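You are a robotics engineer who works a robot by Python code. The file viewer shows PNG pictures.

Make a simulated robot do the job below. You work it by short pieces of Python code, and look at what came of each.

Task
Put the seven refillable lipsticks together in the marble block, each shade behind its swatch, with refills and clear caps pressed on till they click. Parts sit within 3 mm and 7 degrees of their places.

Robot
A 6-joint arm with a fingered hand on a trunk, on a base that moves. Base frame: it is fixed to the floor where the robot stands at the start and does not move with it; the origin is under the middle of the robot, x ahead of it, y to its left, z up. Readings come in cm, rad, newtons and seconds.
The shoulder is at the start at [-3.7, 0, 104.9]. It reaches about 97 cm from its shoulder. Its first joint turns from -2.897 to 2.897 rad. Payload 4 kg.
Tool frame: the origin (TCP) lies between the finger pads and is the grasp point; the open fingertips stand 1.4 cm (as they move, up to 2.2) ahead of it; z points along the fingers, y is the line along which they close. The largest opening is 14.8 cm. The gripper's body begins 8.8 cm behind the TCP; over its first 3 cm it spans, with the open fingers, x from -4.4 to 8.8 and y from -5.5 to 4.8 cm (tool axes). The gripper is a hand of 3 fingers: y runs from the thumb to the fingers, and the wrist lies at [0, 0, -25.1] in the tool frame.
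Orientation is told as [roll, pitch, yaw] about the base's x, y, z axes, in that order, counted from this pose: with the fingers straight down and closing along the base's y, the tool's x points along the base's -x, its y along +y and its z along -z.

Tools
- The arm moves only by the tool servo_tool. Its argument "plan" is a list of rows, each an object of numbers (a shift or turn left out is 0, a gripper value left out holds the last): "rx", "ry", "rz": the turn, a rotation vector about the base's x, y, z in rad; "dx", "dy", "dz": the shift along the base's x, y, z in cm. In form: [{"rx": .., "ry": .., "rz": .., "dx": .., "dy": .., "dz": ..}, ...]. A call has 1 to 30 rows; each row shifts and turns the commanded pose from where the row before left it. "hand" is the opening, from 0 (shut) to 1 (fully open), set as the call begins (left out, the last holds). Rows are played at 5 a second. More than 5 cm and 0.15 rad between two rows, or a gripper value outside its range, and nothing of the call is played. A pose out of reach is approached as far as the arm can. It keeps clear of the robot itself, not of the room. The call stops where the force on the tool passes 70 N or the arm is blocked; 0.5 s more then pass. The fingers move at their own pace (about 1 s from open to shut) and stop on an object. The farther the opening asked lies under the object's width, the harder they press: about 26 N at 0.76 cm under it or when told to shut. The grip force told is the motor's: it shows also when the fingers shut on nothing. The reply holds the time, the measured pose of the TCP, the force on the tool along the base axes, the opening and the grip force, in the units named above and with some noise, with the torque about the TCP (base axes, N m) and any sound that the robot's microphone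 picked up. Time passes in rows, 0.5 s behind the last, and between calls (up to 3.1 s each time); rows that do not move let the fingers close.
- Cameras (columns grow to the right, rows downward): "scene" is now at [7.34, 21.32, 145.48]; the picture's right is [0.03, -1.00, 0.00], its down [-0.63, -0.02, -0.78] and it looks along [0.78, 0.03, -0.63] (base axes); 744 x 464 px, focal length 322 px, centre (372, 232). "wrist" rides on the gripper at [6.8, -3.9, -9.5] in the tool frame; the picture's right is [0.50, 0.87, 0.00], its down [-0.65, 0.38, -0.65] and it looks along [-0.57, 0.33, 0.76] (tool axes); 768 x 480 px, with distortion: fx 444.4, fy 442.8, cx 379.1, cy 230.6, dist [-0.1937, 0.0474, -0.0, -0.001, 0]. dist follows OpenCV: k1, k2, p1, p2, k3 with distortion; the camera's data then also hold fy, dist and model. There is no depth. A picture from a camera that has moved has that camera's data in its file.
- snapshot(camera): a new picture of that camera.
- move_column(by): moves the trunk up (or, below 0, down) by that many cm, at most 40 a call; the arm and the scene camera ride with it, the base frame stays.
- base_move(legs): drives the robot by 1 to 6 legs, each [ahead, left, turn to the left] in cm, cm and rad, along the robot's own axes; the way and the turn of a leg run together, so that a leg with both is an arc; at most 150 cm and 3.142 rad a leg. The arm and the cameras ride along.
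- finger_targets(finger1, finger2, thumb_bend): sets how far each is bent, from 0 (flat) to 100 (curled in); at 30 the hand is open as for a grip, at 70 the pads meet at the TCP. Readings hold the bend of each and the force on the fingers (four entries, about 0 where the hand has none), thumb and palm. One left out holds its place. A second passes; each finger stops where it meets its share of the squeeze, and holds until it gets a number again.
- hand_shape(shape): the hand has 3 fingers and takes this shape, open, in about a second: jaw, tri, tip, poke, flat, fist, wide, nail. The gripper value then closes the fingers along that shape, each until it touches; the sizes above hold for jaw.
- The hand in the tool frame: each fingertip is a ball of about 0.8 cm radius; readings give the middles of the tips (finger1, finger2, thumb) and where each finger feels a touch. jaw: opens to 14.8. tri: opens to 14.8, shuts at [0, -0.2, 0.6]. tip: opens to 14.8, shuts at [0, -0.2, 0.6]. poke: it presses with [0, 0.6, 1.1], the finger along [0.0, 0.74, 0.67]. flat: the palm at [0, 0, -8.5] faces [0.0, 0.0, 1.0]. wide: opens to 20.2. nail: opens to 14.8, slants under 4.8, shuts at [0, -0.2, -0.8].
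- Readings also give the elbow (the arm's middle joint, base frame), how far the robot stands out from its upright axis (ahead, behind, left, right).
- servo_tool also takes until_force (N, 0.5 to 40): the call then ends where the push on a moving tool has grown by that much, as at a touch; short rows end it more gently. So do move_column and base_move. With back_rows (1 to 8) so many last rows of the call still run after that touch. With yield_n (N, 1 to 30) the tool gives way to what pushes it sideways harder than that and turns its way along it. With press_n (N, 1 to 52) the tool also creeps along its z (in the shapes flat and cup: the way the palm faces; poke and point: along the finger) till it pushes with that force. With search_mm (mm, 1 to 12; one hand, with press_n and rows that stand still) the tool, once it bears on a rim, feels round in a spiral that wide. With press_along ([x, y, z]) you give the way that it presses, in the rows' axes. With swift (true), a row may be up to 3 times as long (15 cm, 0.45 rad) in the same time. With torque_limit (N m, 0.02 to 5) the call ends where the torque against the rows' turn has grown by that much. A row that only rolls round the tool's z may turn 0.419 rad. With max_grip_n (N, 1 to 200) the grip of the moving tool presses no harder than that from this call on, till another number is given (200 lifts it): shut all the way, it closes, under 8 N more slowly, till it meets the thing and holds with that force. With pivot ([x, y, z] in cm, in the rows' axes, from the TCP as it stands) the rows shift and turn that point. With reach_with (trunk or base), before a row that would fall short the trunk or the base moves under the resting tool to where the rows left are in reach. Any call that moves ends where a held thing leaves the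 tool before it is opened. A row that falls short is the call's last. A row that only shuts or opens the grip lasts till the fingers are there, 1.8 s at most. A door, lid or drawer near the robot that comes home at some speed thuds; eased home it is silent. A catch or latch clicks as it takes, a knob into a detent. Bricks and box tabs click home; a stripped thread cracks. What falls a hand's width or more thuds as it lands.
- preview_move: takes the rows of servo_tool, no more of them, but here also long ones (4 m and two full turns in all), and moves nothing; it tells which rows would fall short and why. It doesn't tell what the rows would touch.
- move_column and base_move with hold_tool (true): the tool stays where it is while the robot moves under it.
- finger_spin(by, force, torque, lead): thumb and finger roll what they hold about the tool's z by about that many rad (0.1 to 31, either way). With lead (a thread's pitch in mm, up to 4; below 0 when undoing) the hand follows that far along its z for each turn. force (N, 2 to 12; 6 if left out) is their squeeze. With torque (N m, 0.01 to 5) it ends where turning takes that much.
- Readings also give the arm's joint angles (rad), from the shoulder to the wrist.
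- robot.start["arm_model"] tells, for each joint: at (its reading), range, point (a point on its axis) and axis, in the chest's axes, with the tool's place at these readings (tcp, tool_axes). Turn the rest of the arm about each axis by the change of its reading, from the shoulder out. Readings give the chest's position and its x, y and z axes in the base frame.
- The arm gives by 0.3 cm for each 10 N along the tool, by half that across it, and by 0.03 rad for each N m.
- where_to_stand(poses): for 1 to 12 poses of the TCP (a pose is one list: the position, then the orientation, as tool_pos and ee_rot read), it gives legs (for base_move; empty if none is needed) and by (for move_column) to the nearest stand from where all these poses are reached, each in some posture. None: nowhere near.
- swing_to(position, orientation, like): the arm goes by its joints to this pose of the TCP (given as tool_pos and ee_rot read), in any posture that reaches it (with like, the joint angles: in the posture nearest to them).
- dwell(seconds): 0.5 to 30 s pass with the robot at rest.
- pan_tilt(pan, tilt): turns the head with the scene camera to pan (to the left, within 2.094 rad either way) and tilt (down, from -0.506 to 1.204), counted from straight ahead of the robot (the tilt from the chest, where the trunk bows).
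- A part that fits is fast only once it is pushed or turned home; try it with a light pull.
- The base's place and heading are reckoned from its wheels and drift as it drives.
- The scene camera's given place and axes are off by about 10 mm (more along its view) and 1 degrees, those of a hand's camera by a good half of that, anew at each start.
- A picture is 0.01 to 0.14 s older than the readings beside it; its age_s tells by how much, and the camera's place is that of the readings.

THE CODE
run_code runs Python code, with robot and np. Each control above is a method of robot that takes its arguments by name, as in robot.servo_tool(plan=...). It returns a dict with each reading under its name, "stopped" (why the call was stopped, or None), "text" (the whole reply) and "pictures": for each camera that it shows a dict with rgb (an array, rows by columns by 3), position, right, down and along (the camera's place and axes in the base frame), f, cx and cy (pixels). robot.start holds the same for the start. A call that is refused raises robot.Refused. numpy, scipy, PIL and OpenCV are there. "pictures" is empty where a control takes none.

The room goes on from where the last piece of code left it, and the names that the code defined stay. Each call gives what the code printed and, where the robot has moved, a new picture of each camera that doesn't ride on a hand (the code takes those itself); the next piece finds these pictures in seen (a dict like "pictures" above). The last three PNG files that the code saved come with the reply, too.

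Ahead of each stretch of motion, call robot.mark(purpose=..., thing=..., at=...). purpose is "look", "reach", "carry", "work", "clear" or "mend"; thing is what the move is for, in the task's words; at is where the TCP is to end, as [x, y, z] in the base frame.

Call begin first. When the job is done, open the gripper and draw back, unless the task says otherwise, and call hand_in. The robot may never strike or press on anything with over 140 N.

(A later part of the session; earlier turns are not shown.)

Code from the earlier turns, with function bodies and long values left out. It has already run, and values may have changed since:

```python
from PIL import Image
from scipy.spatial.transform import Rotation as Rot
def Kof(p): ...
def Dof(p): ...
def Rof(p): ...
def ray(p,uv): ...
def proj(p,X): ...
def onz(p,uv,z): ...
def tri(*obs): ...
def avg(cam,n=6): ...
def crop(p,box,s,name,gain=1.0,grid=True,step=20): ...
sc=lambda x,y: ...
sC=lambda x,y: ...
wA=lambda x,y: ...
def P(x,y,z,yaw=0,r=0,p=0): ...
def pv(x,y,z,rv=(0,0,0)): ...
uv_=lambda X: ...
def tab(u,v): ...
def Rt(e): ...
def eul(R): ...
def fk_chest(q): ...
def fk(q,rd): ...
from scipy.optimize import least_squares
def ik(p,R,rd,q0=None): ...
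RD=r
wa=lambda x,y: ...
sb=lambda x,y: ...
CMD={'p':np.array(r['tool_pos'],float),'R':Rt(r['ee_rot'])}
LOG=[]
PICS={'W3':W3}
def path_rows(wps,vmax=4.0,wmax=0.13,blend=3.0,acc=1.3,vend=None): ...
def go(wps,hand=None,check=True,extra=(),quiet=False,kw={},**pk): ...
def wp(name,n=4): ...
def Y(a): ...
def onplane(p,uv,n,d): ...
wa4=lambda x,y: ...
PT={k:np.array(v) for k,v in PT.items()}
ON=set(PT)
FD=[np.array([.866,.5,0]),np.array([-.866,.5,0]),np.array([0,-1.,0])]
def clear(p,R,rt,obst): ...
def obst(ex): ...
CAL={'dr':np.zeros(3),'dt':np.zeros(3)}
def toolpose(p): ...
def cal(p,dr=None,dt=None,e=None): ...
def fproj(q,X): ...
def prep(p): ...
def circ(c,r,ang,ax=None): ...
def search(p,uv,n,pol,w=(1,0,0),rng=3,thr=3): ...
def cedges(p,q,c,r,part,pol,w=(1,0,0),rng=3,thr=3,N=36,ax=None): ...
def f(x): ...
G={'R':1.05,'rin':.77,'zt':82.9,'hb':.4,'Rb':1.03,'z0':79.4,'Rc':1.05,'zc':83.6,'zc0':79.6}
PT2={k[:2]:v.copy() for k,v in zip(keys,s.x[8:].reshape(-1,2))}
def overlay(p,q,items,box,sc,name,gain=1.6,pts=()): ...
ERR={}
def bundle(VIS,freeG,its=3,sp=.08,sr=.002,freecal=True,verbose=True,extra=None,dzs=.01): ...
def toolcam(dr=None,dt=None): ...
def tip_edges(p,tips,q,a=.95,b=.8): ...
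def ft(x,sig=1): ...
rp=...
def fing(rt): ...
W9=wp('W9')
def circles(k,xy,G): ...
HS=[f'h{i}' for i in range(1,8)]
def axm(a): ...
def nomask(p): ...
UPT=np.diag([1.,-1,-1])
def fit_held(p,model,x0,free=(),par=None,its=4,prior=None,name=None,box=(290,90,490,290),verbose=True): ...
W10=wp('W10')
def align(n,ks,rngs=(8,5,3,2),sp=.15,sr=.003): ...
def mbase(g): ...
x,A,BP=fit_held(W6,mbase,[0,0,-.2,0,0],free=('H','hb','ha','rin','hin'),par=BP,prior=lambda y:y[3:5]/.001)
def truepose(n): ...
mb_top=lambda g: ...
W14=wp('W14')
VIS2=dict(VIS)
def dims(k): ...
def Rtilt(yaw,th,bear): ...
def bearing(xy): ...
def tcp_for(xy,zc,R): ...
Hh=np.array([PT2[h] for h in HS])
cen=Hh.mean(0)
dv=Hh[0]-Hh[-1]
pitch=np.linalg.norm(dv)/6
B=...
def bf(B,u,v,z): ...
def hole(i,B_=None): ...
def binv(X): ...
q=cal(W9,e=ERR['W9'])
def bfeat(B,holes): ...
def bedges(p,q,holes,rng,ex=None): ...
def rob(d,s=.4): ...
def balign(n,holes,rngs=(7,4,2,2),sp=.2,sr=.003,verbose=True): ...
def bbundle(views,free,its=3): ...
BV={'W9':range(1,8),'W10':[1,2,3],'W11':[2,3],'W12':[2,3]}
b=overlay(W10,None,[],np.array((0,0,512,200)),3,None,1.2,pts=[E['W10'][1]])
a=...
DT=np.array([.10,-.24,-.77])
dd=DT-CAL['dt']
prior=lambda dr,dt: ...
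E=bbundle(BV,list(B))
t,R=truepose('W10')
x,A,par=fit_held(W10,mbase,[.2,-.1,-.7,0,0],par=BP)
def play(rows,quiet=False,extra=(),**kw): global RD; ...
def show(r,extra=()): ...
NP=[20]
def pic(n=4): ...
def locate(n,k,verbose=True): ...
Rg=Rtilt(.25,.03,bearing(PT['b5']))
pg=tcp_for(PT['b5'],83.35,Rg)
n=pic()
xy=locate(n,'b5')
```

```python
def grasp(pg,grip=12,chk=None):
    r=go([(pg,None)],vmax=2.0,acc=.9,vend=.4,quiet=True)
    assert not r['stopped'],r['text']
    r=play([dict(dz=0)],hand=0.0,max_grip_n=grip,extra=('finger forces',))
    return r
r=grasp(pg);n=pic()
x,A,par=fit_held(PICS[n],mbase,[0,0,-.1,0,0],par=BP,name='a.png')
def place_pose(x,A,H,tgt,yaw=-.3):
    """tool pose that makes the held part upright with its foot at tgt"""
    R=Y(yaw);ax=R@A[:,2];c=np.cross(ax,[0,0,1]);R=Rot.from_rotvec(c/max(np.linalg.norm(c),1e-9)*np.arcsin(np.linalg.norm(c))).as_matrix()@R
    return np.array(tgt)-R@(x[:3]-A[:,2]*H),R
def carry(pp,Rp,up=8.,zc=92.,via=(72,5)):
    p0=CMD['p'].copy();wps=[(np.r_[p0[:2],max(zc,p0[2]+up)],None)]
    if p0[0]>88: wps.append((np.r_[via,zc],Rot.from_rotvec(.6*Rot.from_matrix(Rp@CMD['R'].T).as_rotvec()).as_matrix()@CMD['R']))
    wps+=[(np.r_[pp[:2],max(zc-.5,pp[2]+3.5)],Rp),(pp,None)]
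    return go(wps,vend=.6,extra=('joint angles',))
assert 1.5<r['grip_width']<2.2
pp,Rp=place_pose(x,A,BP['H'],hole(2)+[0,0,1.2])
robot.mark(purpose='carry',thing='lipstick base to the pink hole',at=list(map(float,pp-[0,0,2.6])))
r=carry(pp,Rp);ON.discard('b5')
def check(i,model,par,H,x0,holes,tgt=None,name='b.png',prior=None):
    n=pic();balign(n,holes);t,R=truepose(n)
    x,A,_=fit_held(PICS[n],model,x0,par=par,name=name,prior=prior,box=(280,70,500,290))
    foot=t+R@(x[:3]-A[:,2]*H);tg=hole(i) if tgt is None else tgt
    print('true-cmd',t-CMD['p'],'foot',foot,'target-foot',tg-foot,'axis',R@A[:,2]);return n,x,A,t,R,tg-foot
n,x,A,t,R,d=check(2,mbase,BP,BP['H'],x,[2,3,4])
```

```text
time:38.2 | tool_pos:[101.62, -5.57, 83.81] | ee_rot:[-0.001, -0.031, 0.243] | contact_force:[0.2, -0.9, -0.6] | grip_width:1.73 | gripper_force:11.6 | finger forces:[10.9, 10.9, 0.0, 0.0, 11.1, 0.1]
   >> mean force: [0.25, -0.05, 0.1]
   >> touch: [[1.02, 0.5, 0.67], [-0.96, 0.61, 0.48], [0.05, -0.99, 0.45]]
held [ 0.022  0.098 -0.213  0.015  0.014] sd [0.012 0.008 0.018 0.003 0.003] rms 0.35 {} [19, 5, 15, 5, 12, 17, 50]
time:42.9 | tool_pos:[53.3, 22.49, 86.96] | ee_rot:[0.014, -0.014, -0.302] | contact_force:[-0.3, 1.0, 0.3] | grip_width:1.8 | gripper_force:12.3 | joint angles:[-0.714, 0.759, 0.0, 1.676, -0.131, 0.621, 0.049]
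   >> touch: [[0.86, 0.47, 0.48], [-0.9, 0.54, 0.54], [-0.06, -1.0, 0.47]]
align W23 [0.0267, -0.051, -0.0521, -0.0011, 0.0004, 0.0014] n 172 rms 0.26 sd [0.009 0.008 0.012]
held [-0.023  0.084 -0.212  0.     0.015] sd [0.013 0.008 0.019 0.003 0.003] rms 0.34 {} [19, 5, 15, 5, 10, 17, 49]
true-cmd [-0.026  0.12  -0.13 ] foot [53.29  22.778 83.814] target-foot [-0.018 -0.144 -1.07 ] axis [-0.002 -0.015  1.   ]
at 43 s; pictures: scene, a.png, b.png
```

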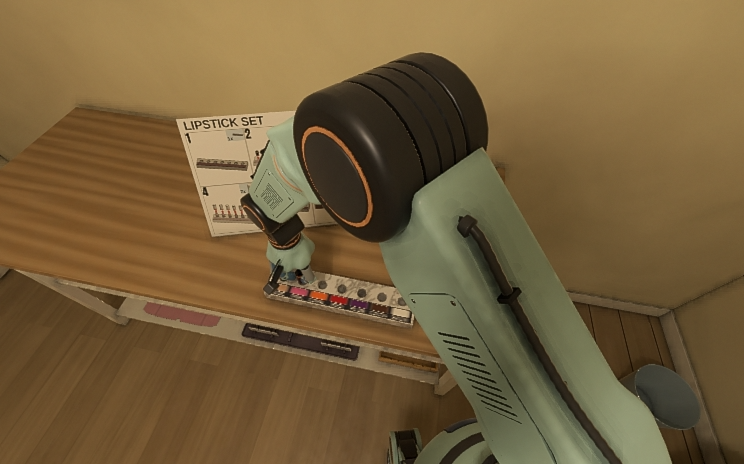

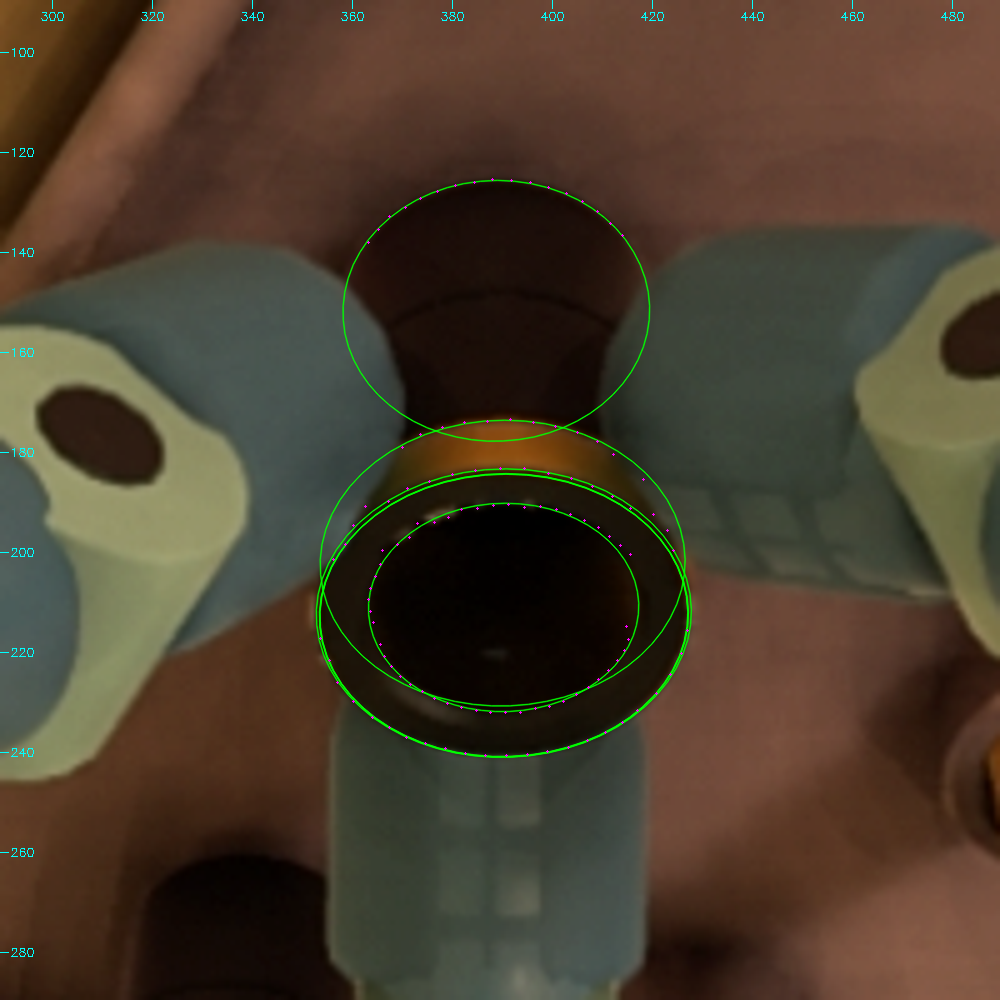

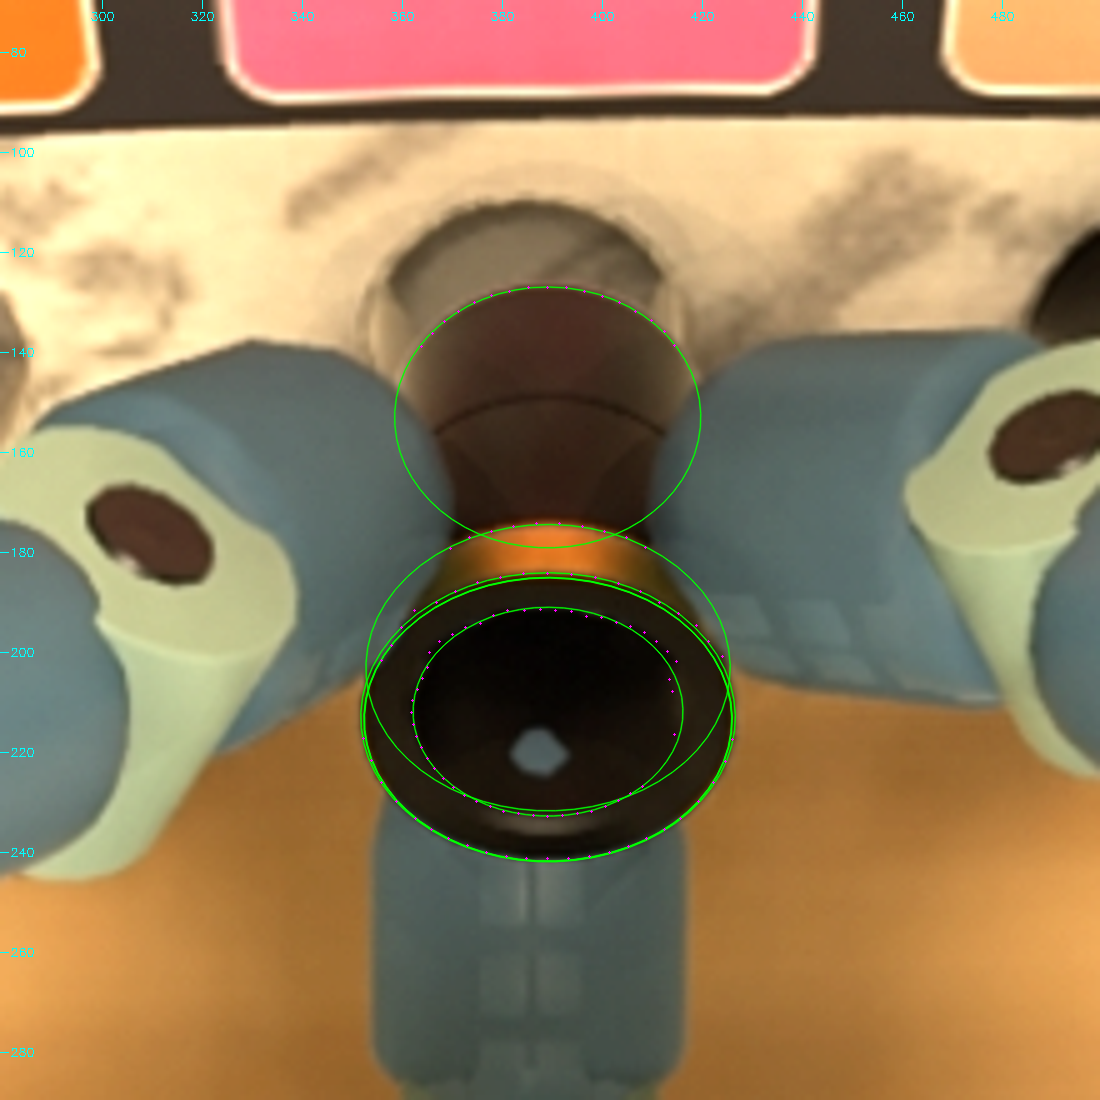

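```python
def insert(d,depth,uf=6,step=.45,extra=()):
    tot=-d[2]+depth;first=min(.5,-d[2]*.5);k=int(np.ceil((tot-first)/step))
    rows=[dict(dx=float(d[0]),dy=float(d[1]),dz=-float(first))]+[dict(dz=-float((tot-first)/k))]*k
    return play(rows,until_force=uf,extra=extra)
r=insert(d,1.5,extra=('finger forces',))
n,x,A,t,R,d=check(2,mb_top,BP,BP['H'],x,[3,4])
```

```text
time:44.5 | tool_pos:[53.31, 22.33, 84.55] | ee_rot:[0.016, -0.014, -0.302] | contact_force:[-0.1, 0.8, 0.7] | grip_width:1.8 | gripper_force:12.0 | finger forces:[11.3, 11.5, 0.0, 0.0, 10.9, 0.0]
   >> touch: [[0.93, 0.5, 0.5], [-0.87, 0.53, 0.5], [-0.04, -1.05, 0.48]]
align W24 [0.0104, -0.0762, -0.0374, -0.0, -0.0003, 0.0023] n 131 rms 0.27 sd [0.006 0.005 0.01 ]
held [-0.013  0.092 -0.221  0.008  0.016] sd [0.03  0.019 0.046 0.009 0.009] rms 0.38 {} [19, 5, 15, 5, 12, 36]
true-cmd [ 0.003  0.092 -0.091] foot [53.281 22.588 81.291] target-foot [-0.009  0.046  1.453] axis [ 0.002 -0.007  1.   ]
at 45 s; pictures: scene, b.png
```

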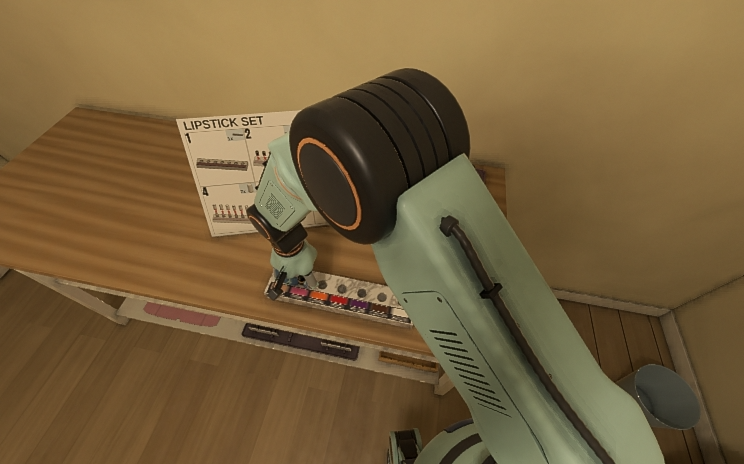

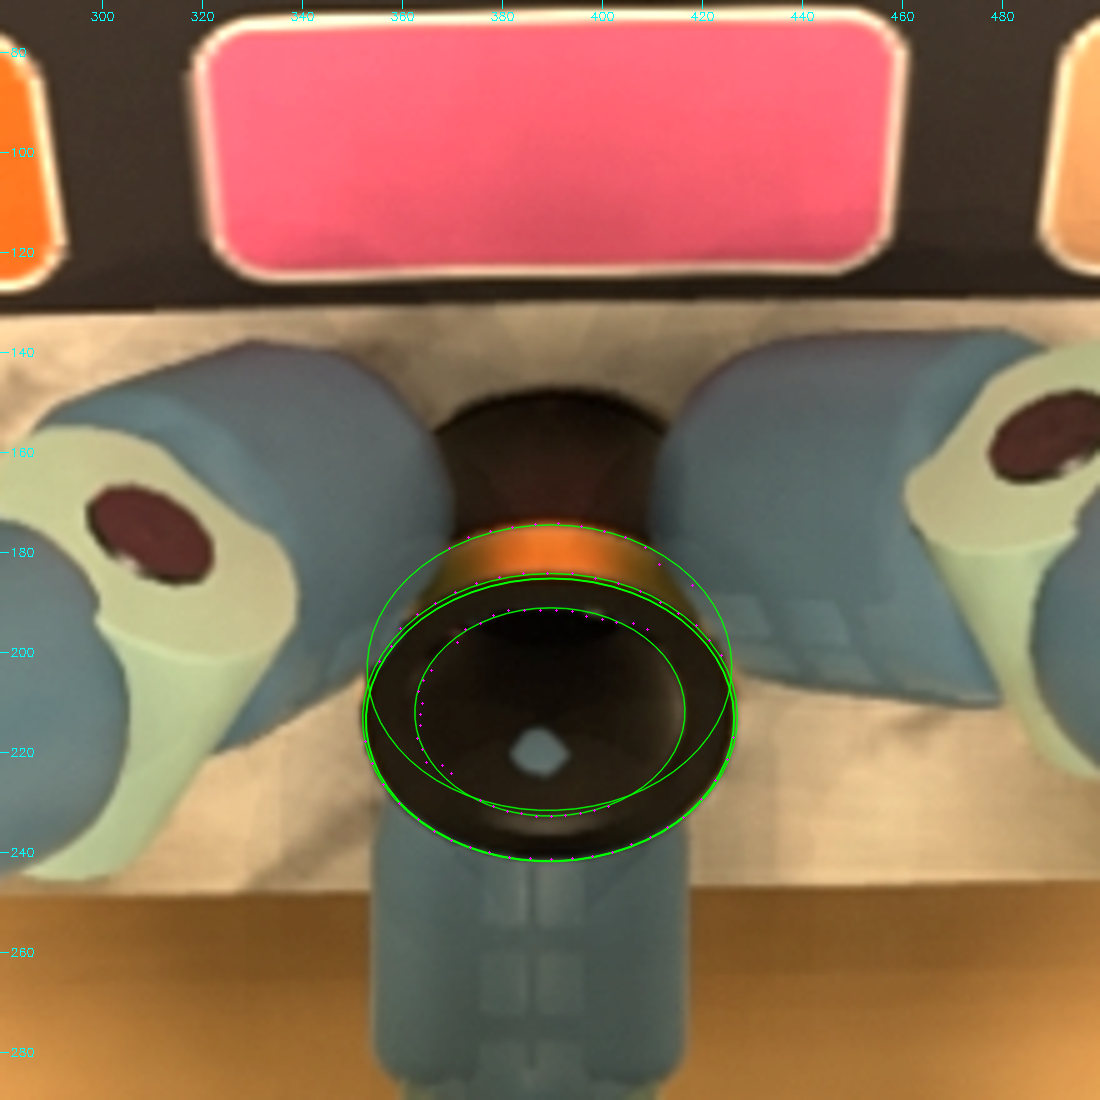

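```python
def resync(n): CMD['p']=truepose(n)[0].copy()
resync(n)
def release(what,up=3.5,hand=.18):
    robot.mark(purpose='clear',thing=what,at=list(map(float,CMD['p']+[0,0,up])))
    rows=[dict(dz=0.),dict(dz=.15)]+path_rows([(CMD['p']+[0,0,up-.15],None)],vmax=2.5,acc=.8,vend=1.2)
    return play(rows,hand=hand,max_grip_n=12)
r=release('lipstick base in the pink hole')
n=pic();crop(PICS[n],(200,20,600,280),3,'a.png',1.3)
NW=np.array([.9693,.2457,0])
q=cal(PICS['W21'])
for uv in [(238,247),(290,270),(340,292),(440,322),(560,362)]: X=onz(q,uv,80.5);print(X,X@NW)
crop(PICS['W21'],(200,200,620,400),3.5,'b.png',1.5)
def wall(p,R,rt=2.1):
    F=fing(rt);a=((p+F[:,:3]@R.T)@NW+F[:,3]).max()
    an=np.linspace(0,6.3,30);P_=np.vstack([np.c_[rr*np.cos(an),rr*np.sin(an),z+0*an] for rr,z in[(5.5,-8.8),(5.5,-13.6),(5,-18),(7,-25)]])
    return round(a,2),round(((p+P_@R.T)@NW).max(),2)
Rg=Rtilt(.55,.27,bearing(PT['b6']));pg=tcp_for(PT['b6'],83.2,Rg);print(pg,wall(pg,Rg),clear(pg,Rg,2.1,obst('b6')))
```

```text
time:46.6 | tool_pos:[53.42, 22.29, 87.95] | ee_rot:[0.016, -0.014, -0.302] | contact_force:[-0.2, 0.1, -0.1] | grip_width:2.83 | gripper_force:0.1
[114.273  -5.21   80.5  ] 109.48475451208283
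[113.636  -1.907  80.5  ] 109.67908288471605
[113.008   1.509  80.5  ] 109.90962960371319
[110.592   8.255  80.5  ] 109.22466713773828
[107.44   19.151  80.5  ] 108.84691383339613
[107.685  -2.365  83.759] (np.float64(107.32), np.float64(106.76)) (1.43, 'pink')
at 47 s; pictures: scene, a.png, b.png
```

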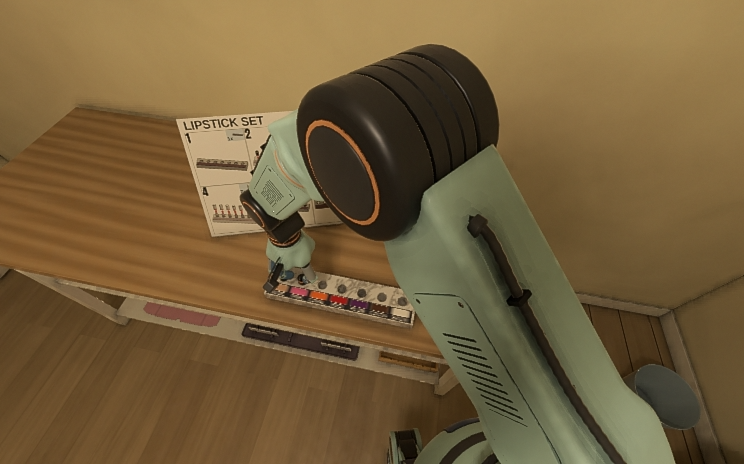

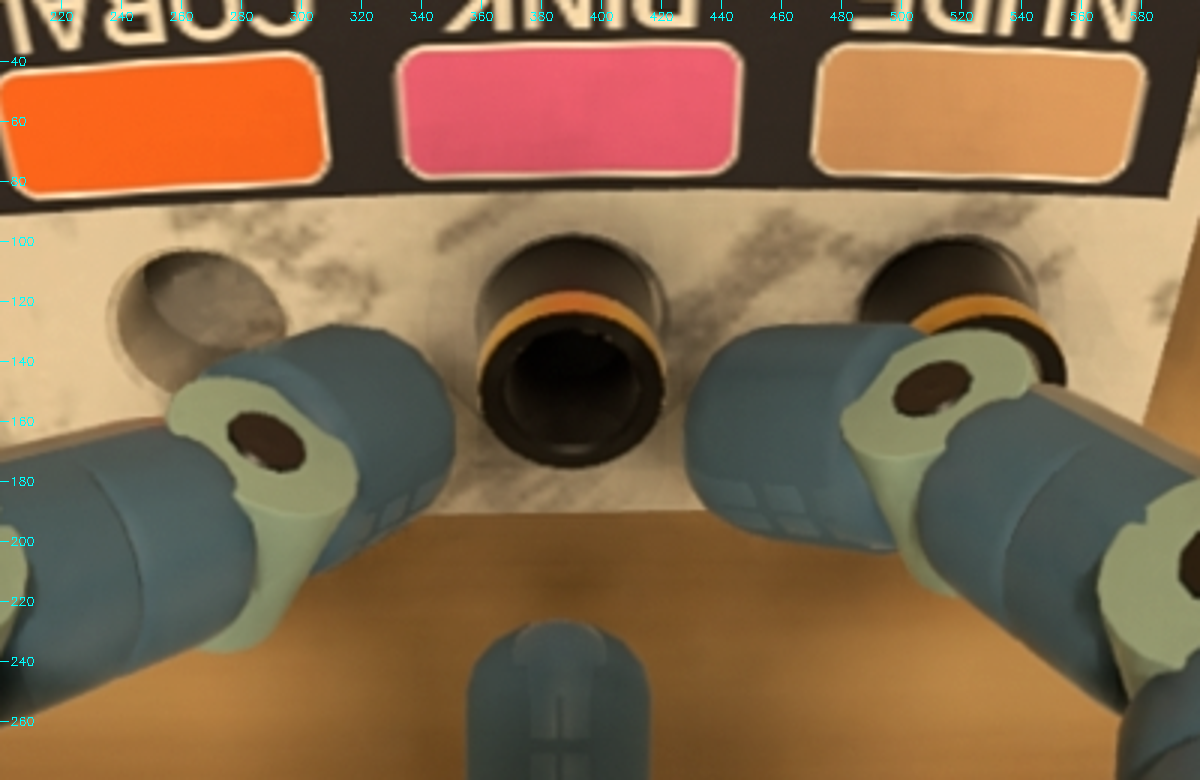

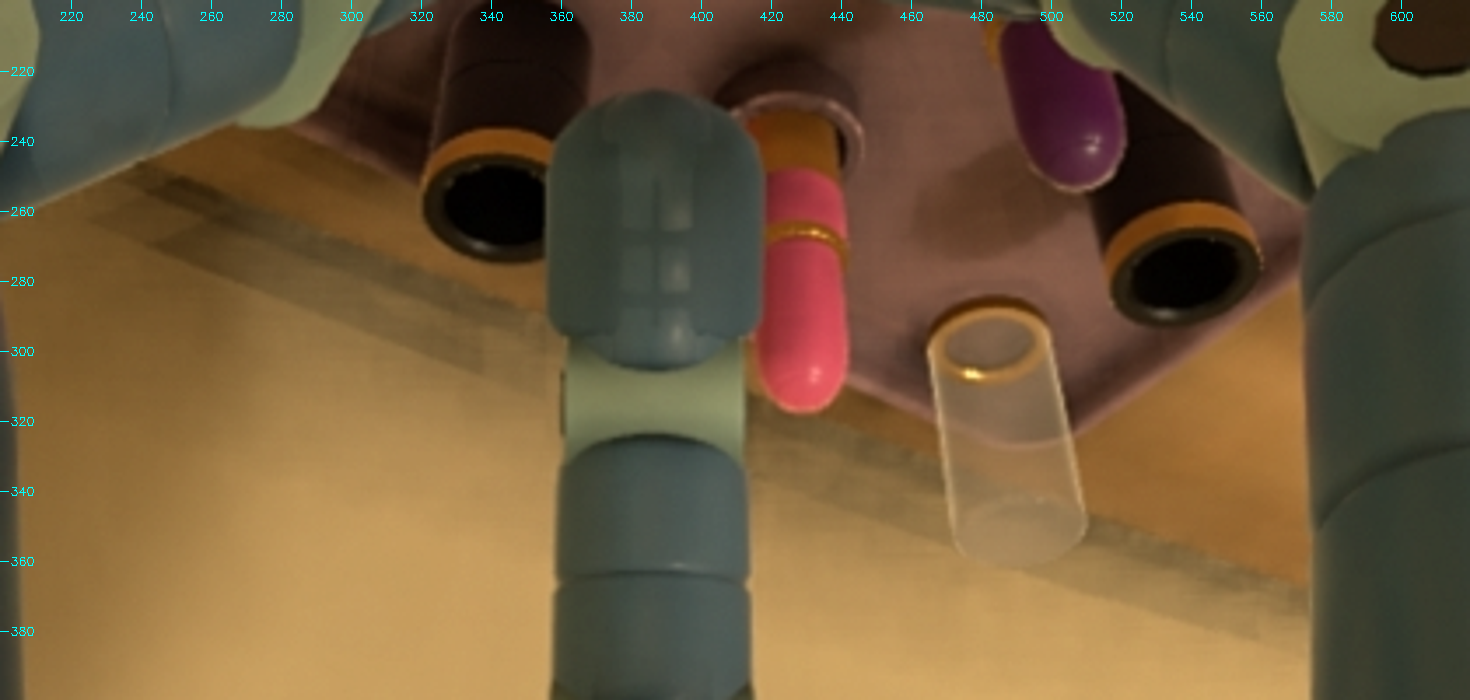

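```python
def slerp(Ra,Rb,f): return Rot.from_rotvec(f*Rot.from_matrix(Rb@Ra.T).as_rotvec()).as_matrix()@Ra
def reach(k,pg,Rg,what,hand=None,zc=92.,hov=4.5,via=(72,5)):
    robot.mark(purpose='reach',thing=what,at=list(map(float,pg)))
    p0=CMD['p'].copy();wps=[]
    if p0[2]<zc-1.5: wps.append((np.r_[p0[:2]+(pg[:2]-p0[:2])/np.linalg.norm(pg[:2]-p0[:2])*2,zc-.5],None))
    if pg[0]>88:
        wps.append((np.r_[via,zc],slerp(CMD['R'],Rg,.45)));b=bearing(pg[:2])
        wps.append((np.r_[pg[:2]-7*np.array([np.cos(b),np.sin(b)]),zc],Rg))
    wps+=[(np.r_[pg[:2],max(zc-.5,pg[2]+hov+2)],Rg),(pg+[0,0,hov],None)]
    return go(wps,hand=hand,extra=('joint angles',))
r=reach('b6',pg,Rg,'third lipstick base')
n=pic();xy=locate(n,'b6')
overlay(PICS[n],cal(PICS[n]),[(c[1],c[2]) for c in circles('b6',xy,G)],np.array((0,0,768,480)),1.8,'a.png')
```

```text
time:51.0 | tool_pos:[107.55, -2.43, 88.17] | ee_rot:[-0.062, -0.262, 0.557] | contact_force:[0.1, 0.0, -0.5] | grip_width:2.83 | gripper_force:0.1 | joint angles:[0.164, 1.239, 0.0, 0.571, 0.012, 0.965, -1.784]
locate b6 [107.798  -2.304] was [107.831  -2.314] rms 0.34 69 cam-cmd [ 0.011  0.069 -0.019]
at 51 s; pictures: scene, a.png
```

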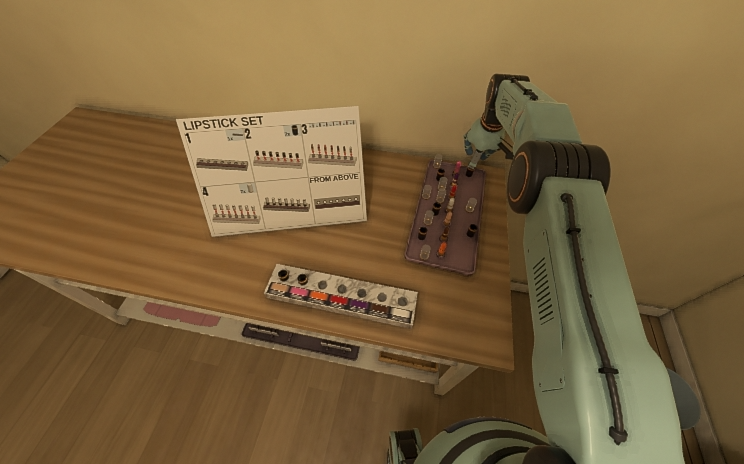

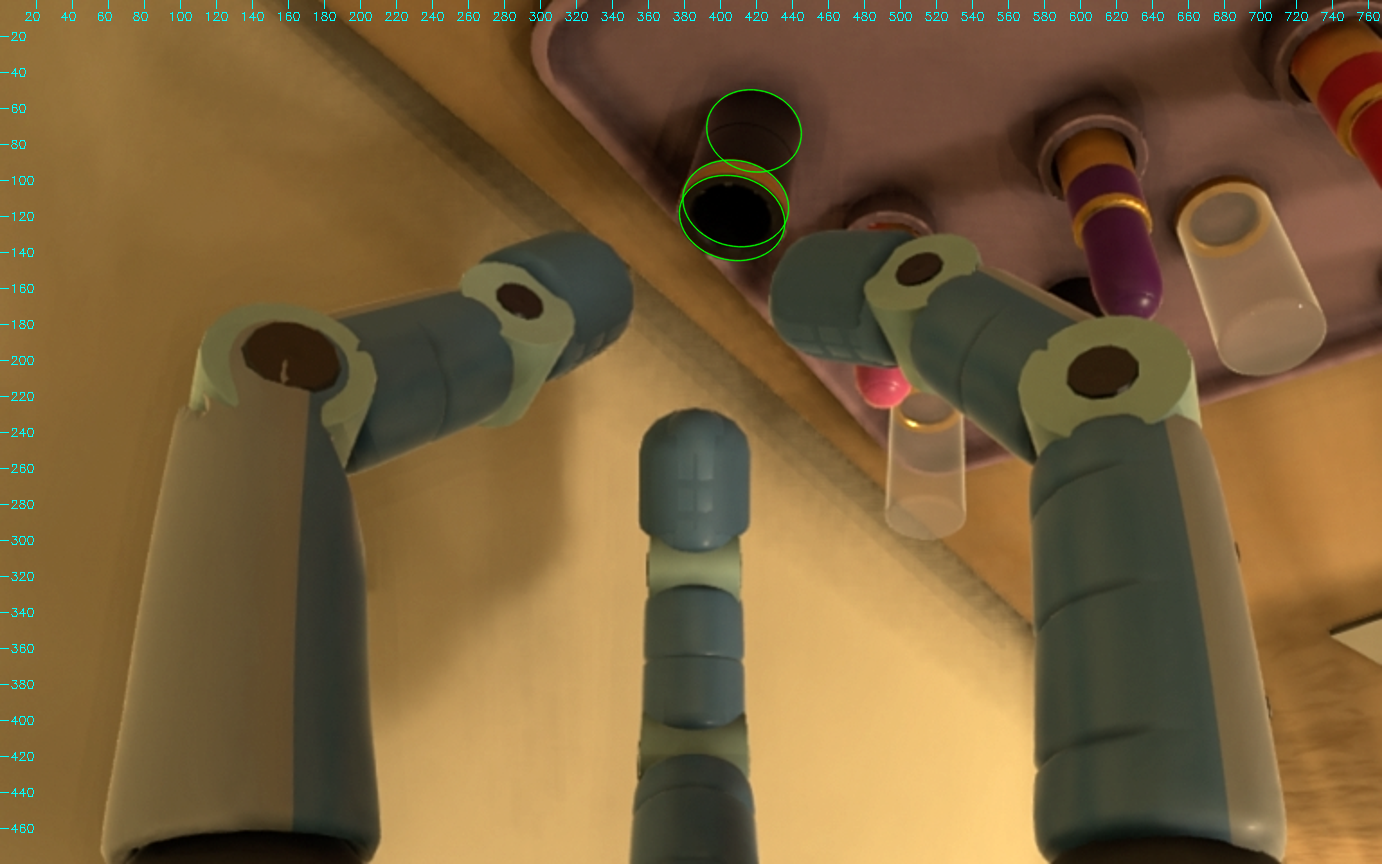

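```python
def x_from_world(P_,t,R,axis=(0,0,1)):
    a=R.T@np.array(axis,float);c=np.cross([0,0,-1],a);s_=np.linalg.norm(c);w=c/max(s_,1e-9)*np.arcsin(s_)
    return np.r_[R.T@(np.array(P_)-t),w[:2]]
pg=pg+[-.04,-.06,0]
r=grasp(pg,grip=8);n=pic()
x0=x_from_world(np.r_[PT['b6'],G['zt']],CMD['p'],CMD['R']);print(x0)
x,A,par=fit_held(PICS[n],mbase,x0,par=BP,name='a.png',its=5);print('axis',CMD['R']@A[:,2])
```

```text
time:53.2 | tool_pos:[107.69, -2.5, 83.9] | ee_rot:[-0.062, -0.262, 0.557] | contact_force:[-0.4, -0.5, 0.4] | grip_width:1.97 | gripper_force:8.0 | finger forces:[5.0, 5.4, 0.0, 0.0, 5.1, 0.0]
   >> mean force: [-0.09, 0.18, 0.07]
   >> touch: [[0.95, 0.56, 0.64], [-0.95, 0.46, 0.49], [0.01, -1.12, 0.49]]
[-0.281 -0.016 -0.208 -0.057  0.264]
held [-0.471  0.128  0.209 -0.03   0.293] sd [0.016 0.011 0.023 0.006 0.004] rms 0.43 {} [12, 5, 13, 5, 3, 17, 33]
axis [0.011 0.038 0.999]
at 53 s; pictures: scene, a.png
```

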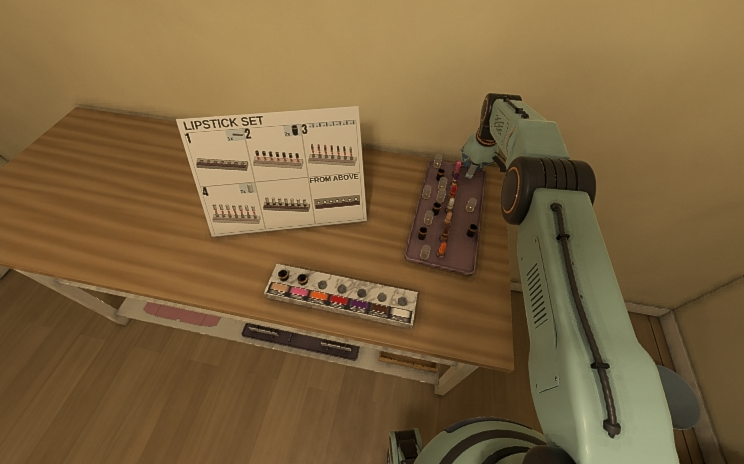

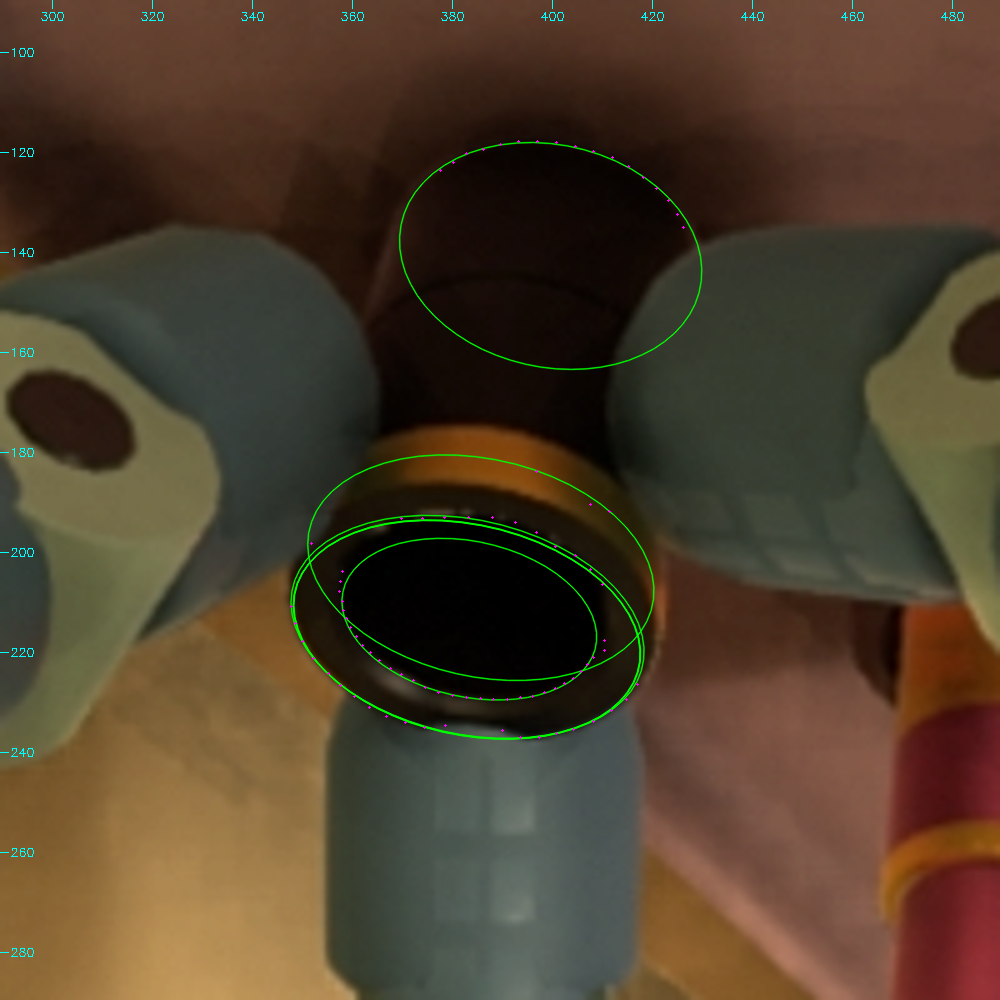

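```python
def held_score(p,model,x,par):
    q=toolcam();pp=nomask(p);A=axm(x[3:5])@UPT;v=A.T@(q['position']-x[:3]);a0=np.arctan2(v[1],v[0]);sc=0
    for (h,rr,a1,a2,pol,w,rng) in model(par):
        ang=a0+np.linspace(a1,a2,max(4,int((a2-a1)*9)));c=x[:3]+A[:,2]*h;uv=fproj(q,circ(c,rr,ang,A));t=fproj(q,circ(c,rr,ang+.01,A))-uv
        n=np.c_[t[:,1],-t[:,0]];n/=np.linalg.norm(n,axis=1)[:,None];n*=np.sign(((uv-fproj(q,c))*n).sum(1))[:,None]
        e,ok=search(pp,uv,n,pol,w,2,1.5);sc+=(ok*np.exp(-((e-uv)**2).sum(1)/.8)).sum()
    return sc
def fit_multi(p,model,x0,par,name=None,prior=None,box=(280,70,500,290),**kw):
    best=None
    for dr_ in (0,-.15,.15):
        for dl in (0,-.15,.15):
            for dz in (0,-.2,.2):
                xs=np.array(x0,float);xs[:3]+=dr_*np.array([.866,-.5,0])+dl*np.array([.5,.866,0])+[0,0,dz]
                try:x,A,_=fit_held(p,model,xs,par=par,prior=prior,verbose=False,**kw)
                except Exception as e:continue
                sc=held_score(p,model,x,par)
                if best is None or sc>best[0]:best=(sc,x)
    print('score',round(best[0],1),end=' ')
    return fit_held(p,model,best[1],par=par,prior=prior,name=name,box=box,**kw)
x,A,par=fit_multi(PICS[n],mbase,x0,BP,name='a.png');print('axis',CMD['R']@A[:,2])
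```

```text
score 109.2 held [-0.111 -0.049 -0.158 -0.06   0.198] sd [0.012 0.008 0.018 0.004 0.003] rms 0.3 {} [17, 5, 11, 5, 13, 17, 56]
axis [-0.054 -0.036  0.998]
at 53 s; pictures: a.png
```

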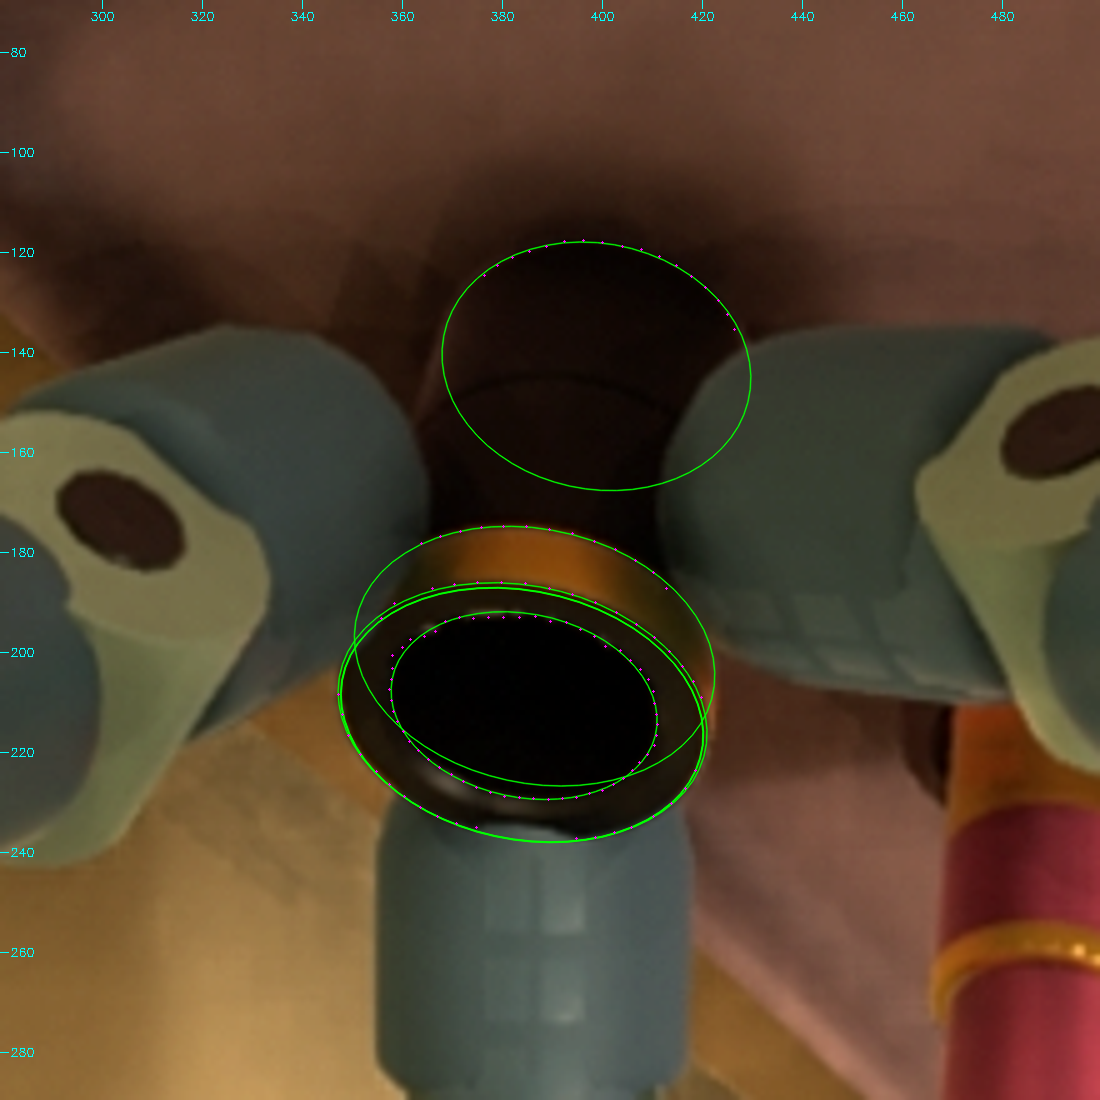

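```python
pp,Rp=place_pose(x,A,BP['H'],hole(3)+[0,0,1.3])
print(pp,eul(Rp),ik(pp,Rp,RD,[-.7,.76,0,1.7,-.1,.6,0]))
robot.mark(purpose='carry',thing='lipstick base to the coral hole',at=list(map(float,pp-[0,0,2.5])))
r=carry(pp,Rp);ON.discard('b6')
def check(i,model,par,H,x0,holes,tgt=None,name='b.png',prior=None,multi=True,**kw):
    n=pic();balign(n,holes);t,R=truepose(n)
    x,A,_=(fit_multi(PICS[n],model,x0,par,name=name,prior=prior,**kw) if multi else fit_held(PICS[n],model,x0,par=par,name=name,prior=prior,box=(280,70,500,290)))
    foot=t+R@(x[:3]-A[:,2]*H);tg=hole(i) if tgt is None else tgt
    low=min((t+R@(d_*1.7+[0,0,.58]))[2] for d_ in FD)-.8
    print('true-cmd',t-CMD['p'],'foot',foot,'target-foot',tg-foot,'axis',R@A[:,2],'lowest tip over foot',round(low-foot[2],2));return n,x,A,t,R,tg-foot
n,x,A,t,R,d=check(3,mbase,BP,BP['H'],x,[3,4,5])
```

```text
[54.395 18.016 87.218] [-0.06  -0.198 -0.294] (array([-0.752,  0.729,  0.   ,  1.763, -0.432,  0.681,  0.333]), np.float64(2.5675403981127278e-11))
time:57.7 | tool_pos:[54.42, 17.87, 87.29] | ee_rot:[-0.063, -0.195, -0.299] | contact_force:[-0.4, 0.2, -1.1] | grip_width:2.0 | gripper_force:7.8 | joint angles:[-0.75, 0.726, 0.0, 1.765, -0.426, 0.681, 0.332]
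   >> touch: [[0.92, 0.54, 0.67], [-1.0, 0.41, 0.42], [-0.01, -1.13, 0.45]]
align W28 [-0.0008, -0.0846, -0.0323, 0.0005, 0.0011, 0.0004] n 215 rms 0.29 sd [0.008 0.006 0.007]
score 101.6 held [-0.135 -0.037 -0.16  -0.049  0.156] sd [0.012 0.008 0.019 0.003 0.003] rms 0.29 {} [18, 5, 11, 5, 11, 17, 47]
true-cmd [ 0.036 -0.002  0.035] foot [54.63  17.885 84.087] target-foot [-0.172  0.071 -1.344] axis [-0.033  0.022  0.999] lowest tip over foot 1.46
at 58 s; pictures: scene, b.png
```

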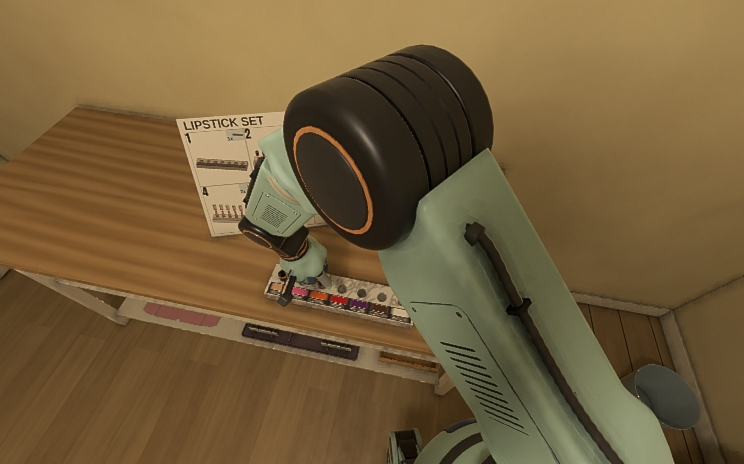

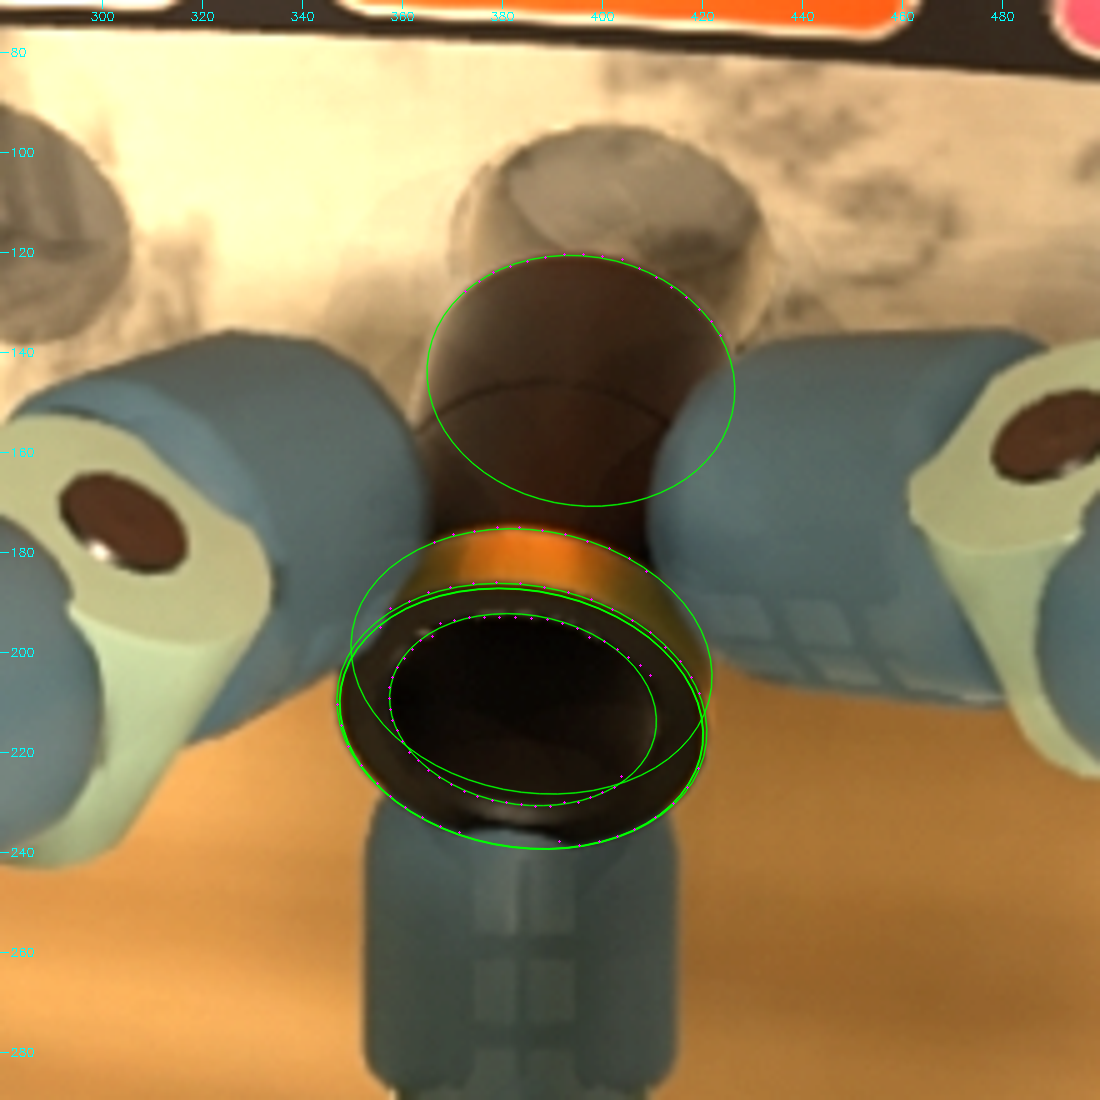

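```python
def insert2(x,A,H,t,R,tgt,depth,uf=6,step=.45,extra=(),thr=.015,run=True,**kw):
    ax=R@A[:,2];c=np.cross(ax,[0,0,1]);s_=np.linalg.norm(c);w=c/max(s_,1e-9)*np.arcsin(s_) if s_>thr else np.zeros(3)
    foot=t+Rot.from_rotvec(w).as_matrix()@R@(x[:3]-A[:,2]*H);d=np.array(tgt)-foot
    tot=-d[2]+depth;first=float(np.clip(-d[2]*.4,0,.5));k=int(np.ceil((tot-first)/step))
    rows=[dict(dx=float(d[0]),dy=float(d[1]),dz=-first,rx=float(w[0]),ry=float(w[1]))]+[dict(dz=-float((tot-first)/k))]*k
    print('corr',d,w)
    return play(rows,until_force=uf,extra=extra,**kw) if run else rows
resync(n)
r=insert2(x,A,BP['H'],t,R,hole(3),1.2,extra=('finger forces',))
n,x,A,t,R,d=check(3,mb_top,BP,BP['H'],x,[4,5])
```

```text
corr [-0.068  0.002 -1.337] [ 0.022  0.033 -0.   ]
time:59.3 | tool_pos:[54.31, 17.99, 84.66] | ee_rot:[-0.051, -0.161, -0.3] | contact_force:[0.0, -0.2, 0.2] | grip_width:2.06 | gripper_force:7.7 | finger forces:[5.5, 5.9, 0.0, 0.1, 6.6, 0.0]
   >> touch: [[0.88, 0.55, 0.59], [-0.98, 0.49, 0.44], [-0.07, -1.08, 0.54]]
align W29 [0.0238, -0.0937, -0.0211, 0.0002, 0.0021, -0.0005] n 156 rms 0.29 sd [0.005 0.004 0.008]
score 60.9 held [-0.095 -0.004 -0.225 -0.013  0.162] sd [0.036 0.022 0.054 0.009 0.009] rms 0.47 {} [19, 5, 11, 5, 12, 28]
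true-cmd [ 0.019  0.041 -0.078] foot [54.395 17.93  81.524] target-foot [0.062 0.026 1.22 ] axis [0.013 0.035 0.999] lowest tip over foot 1.47
at 59 s; pictures: scene, b.png
```

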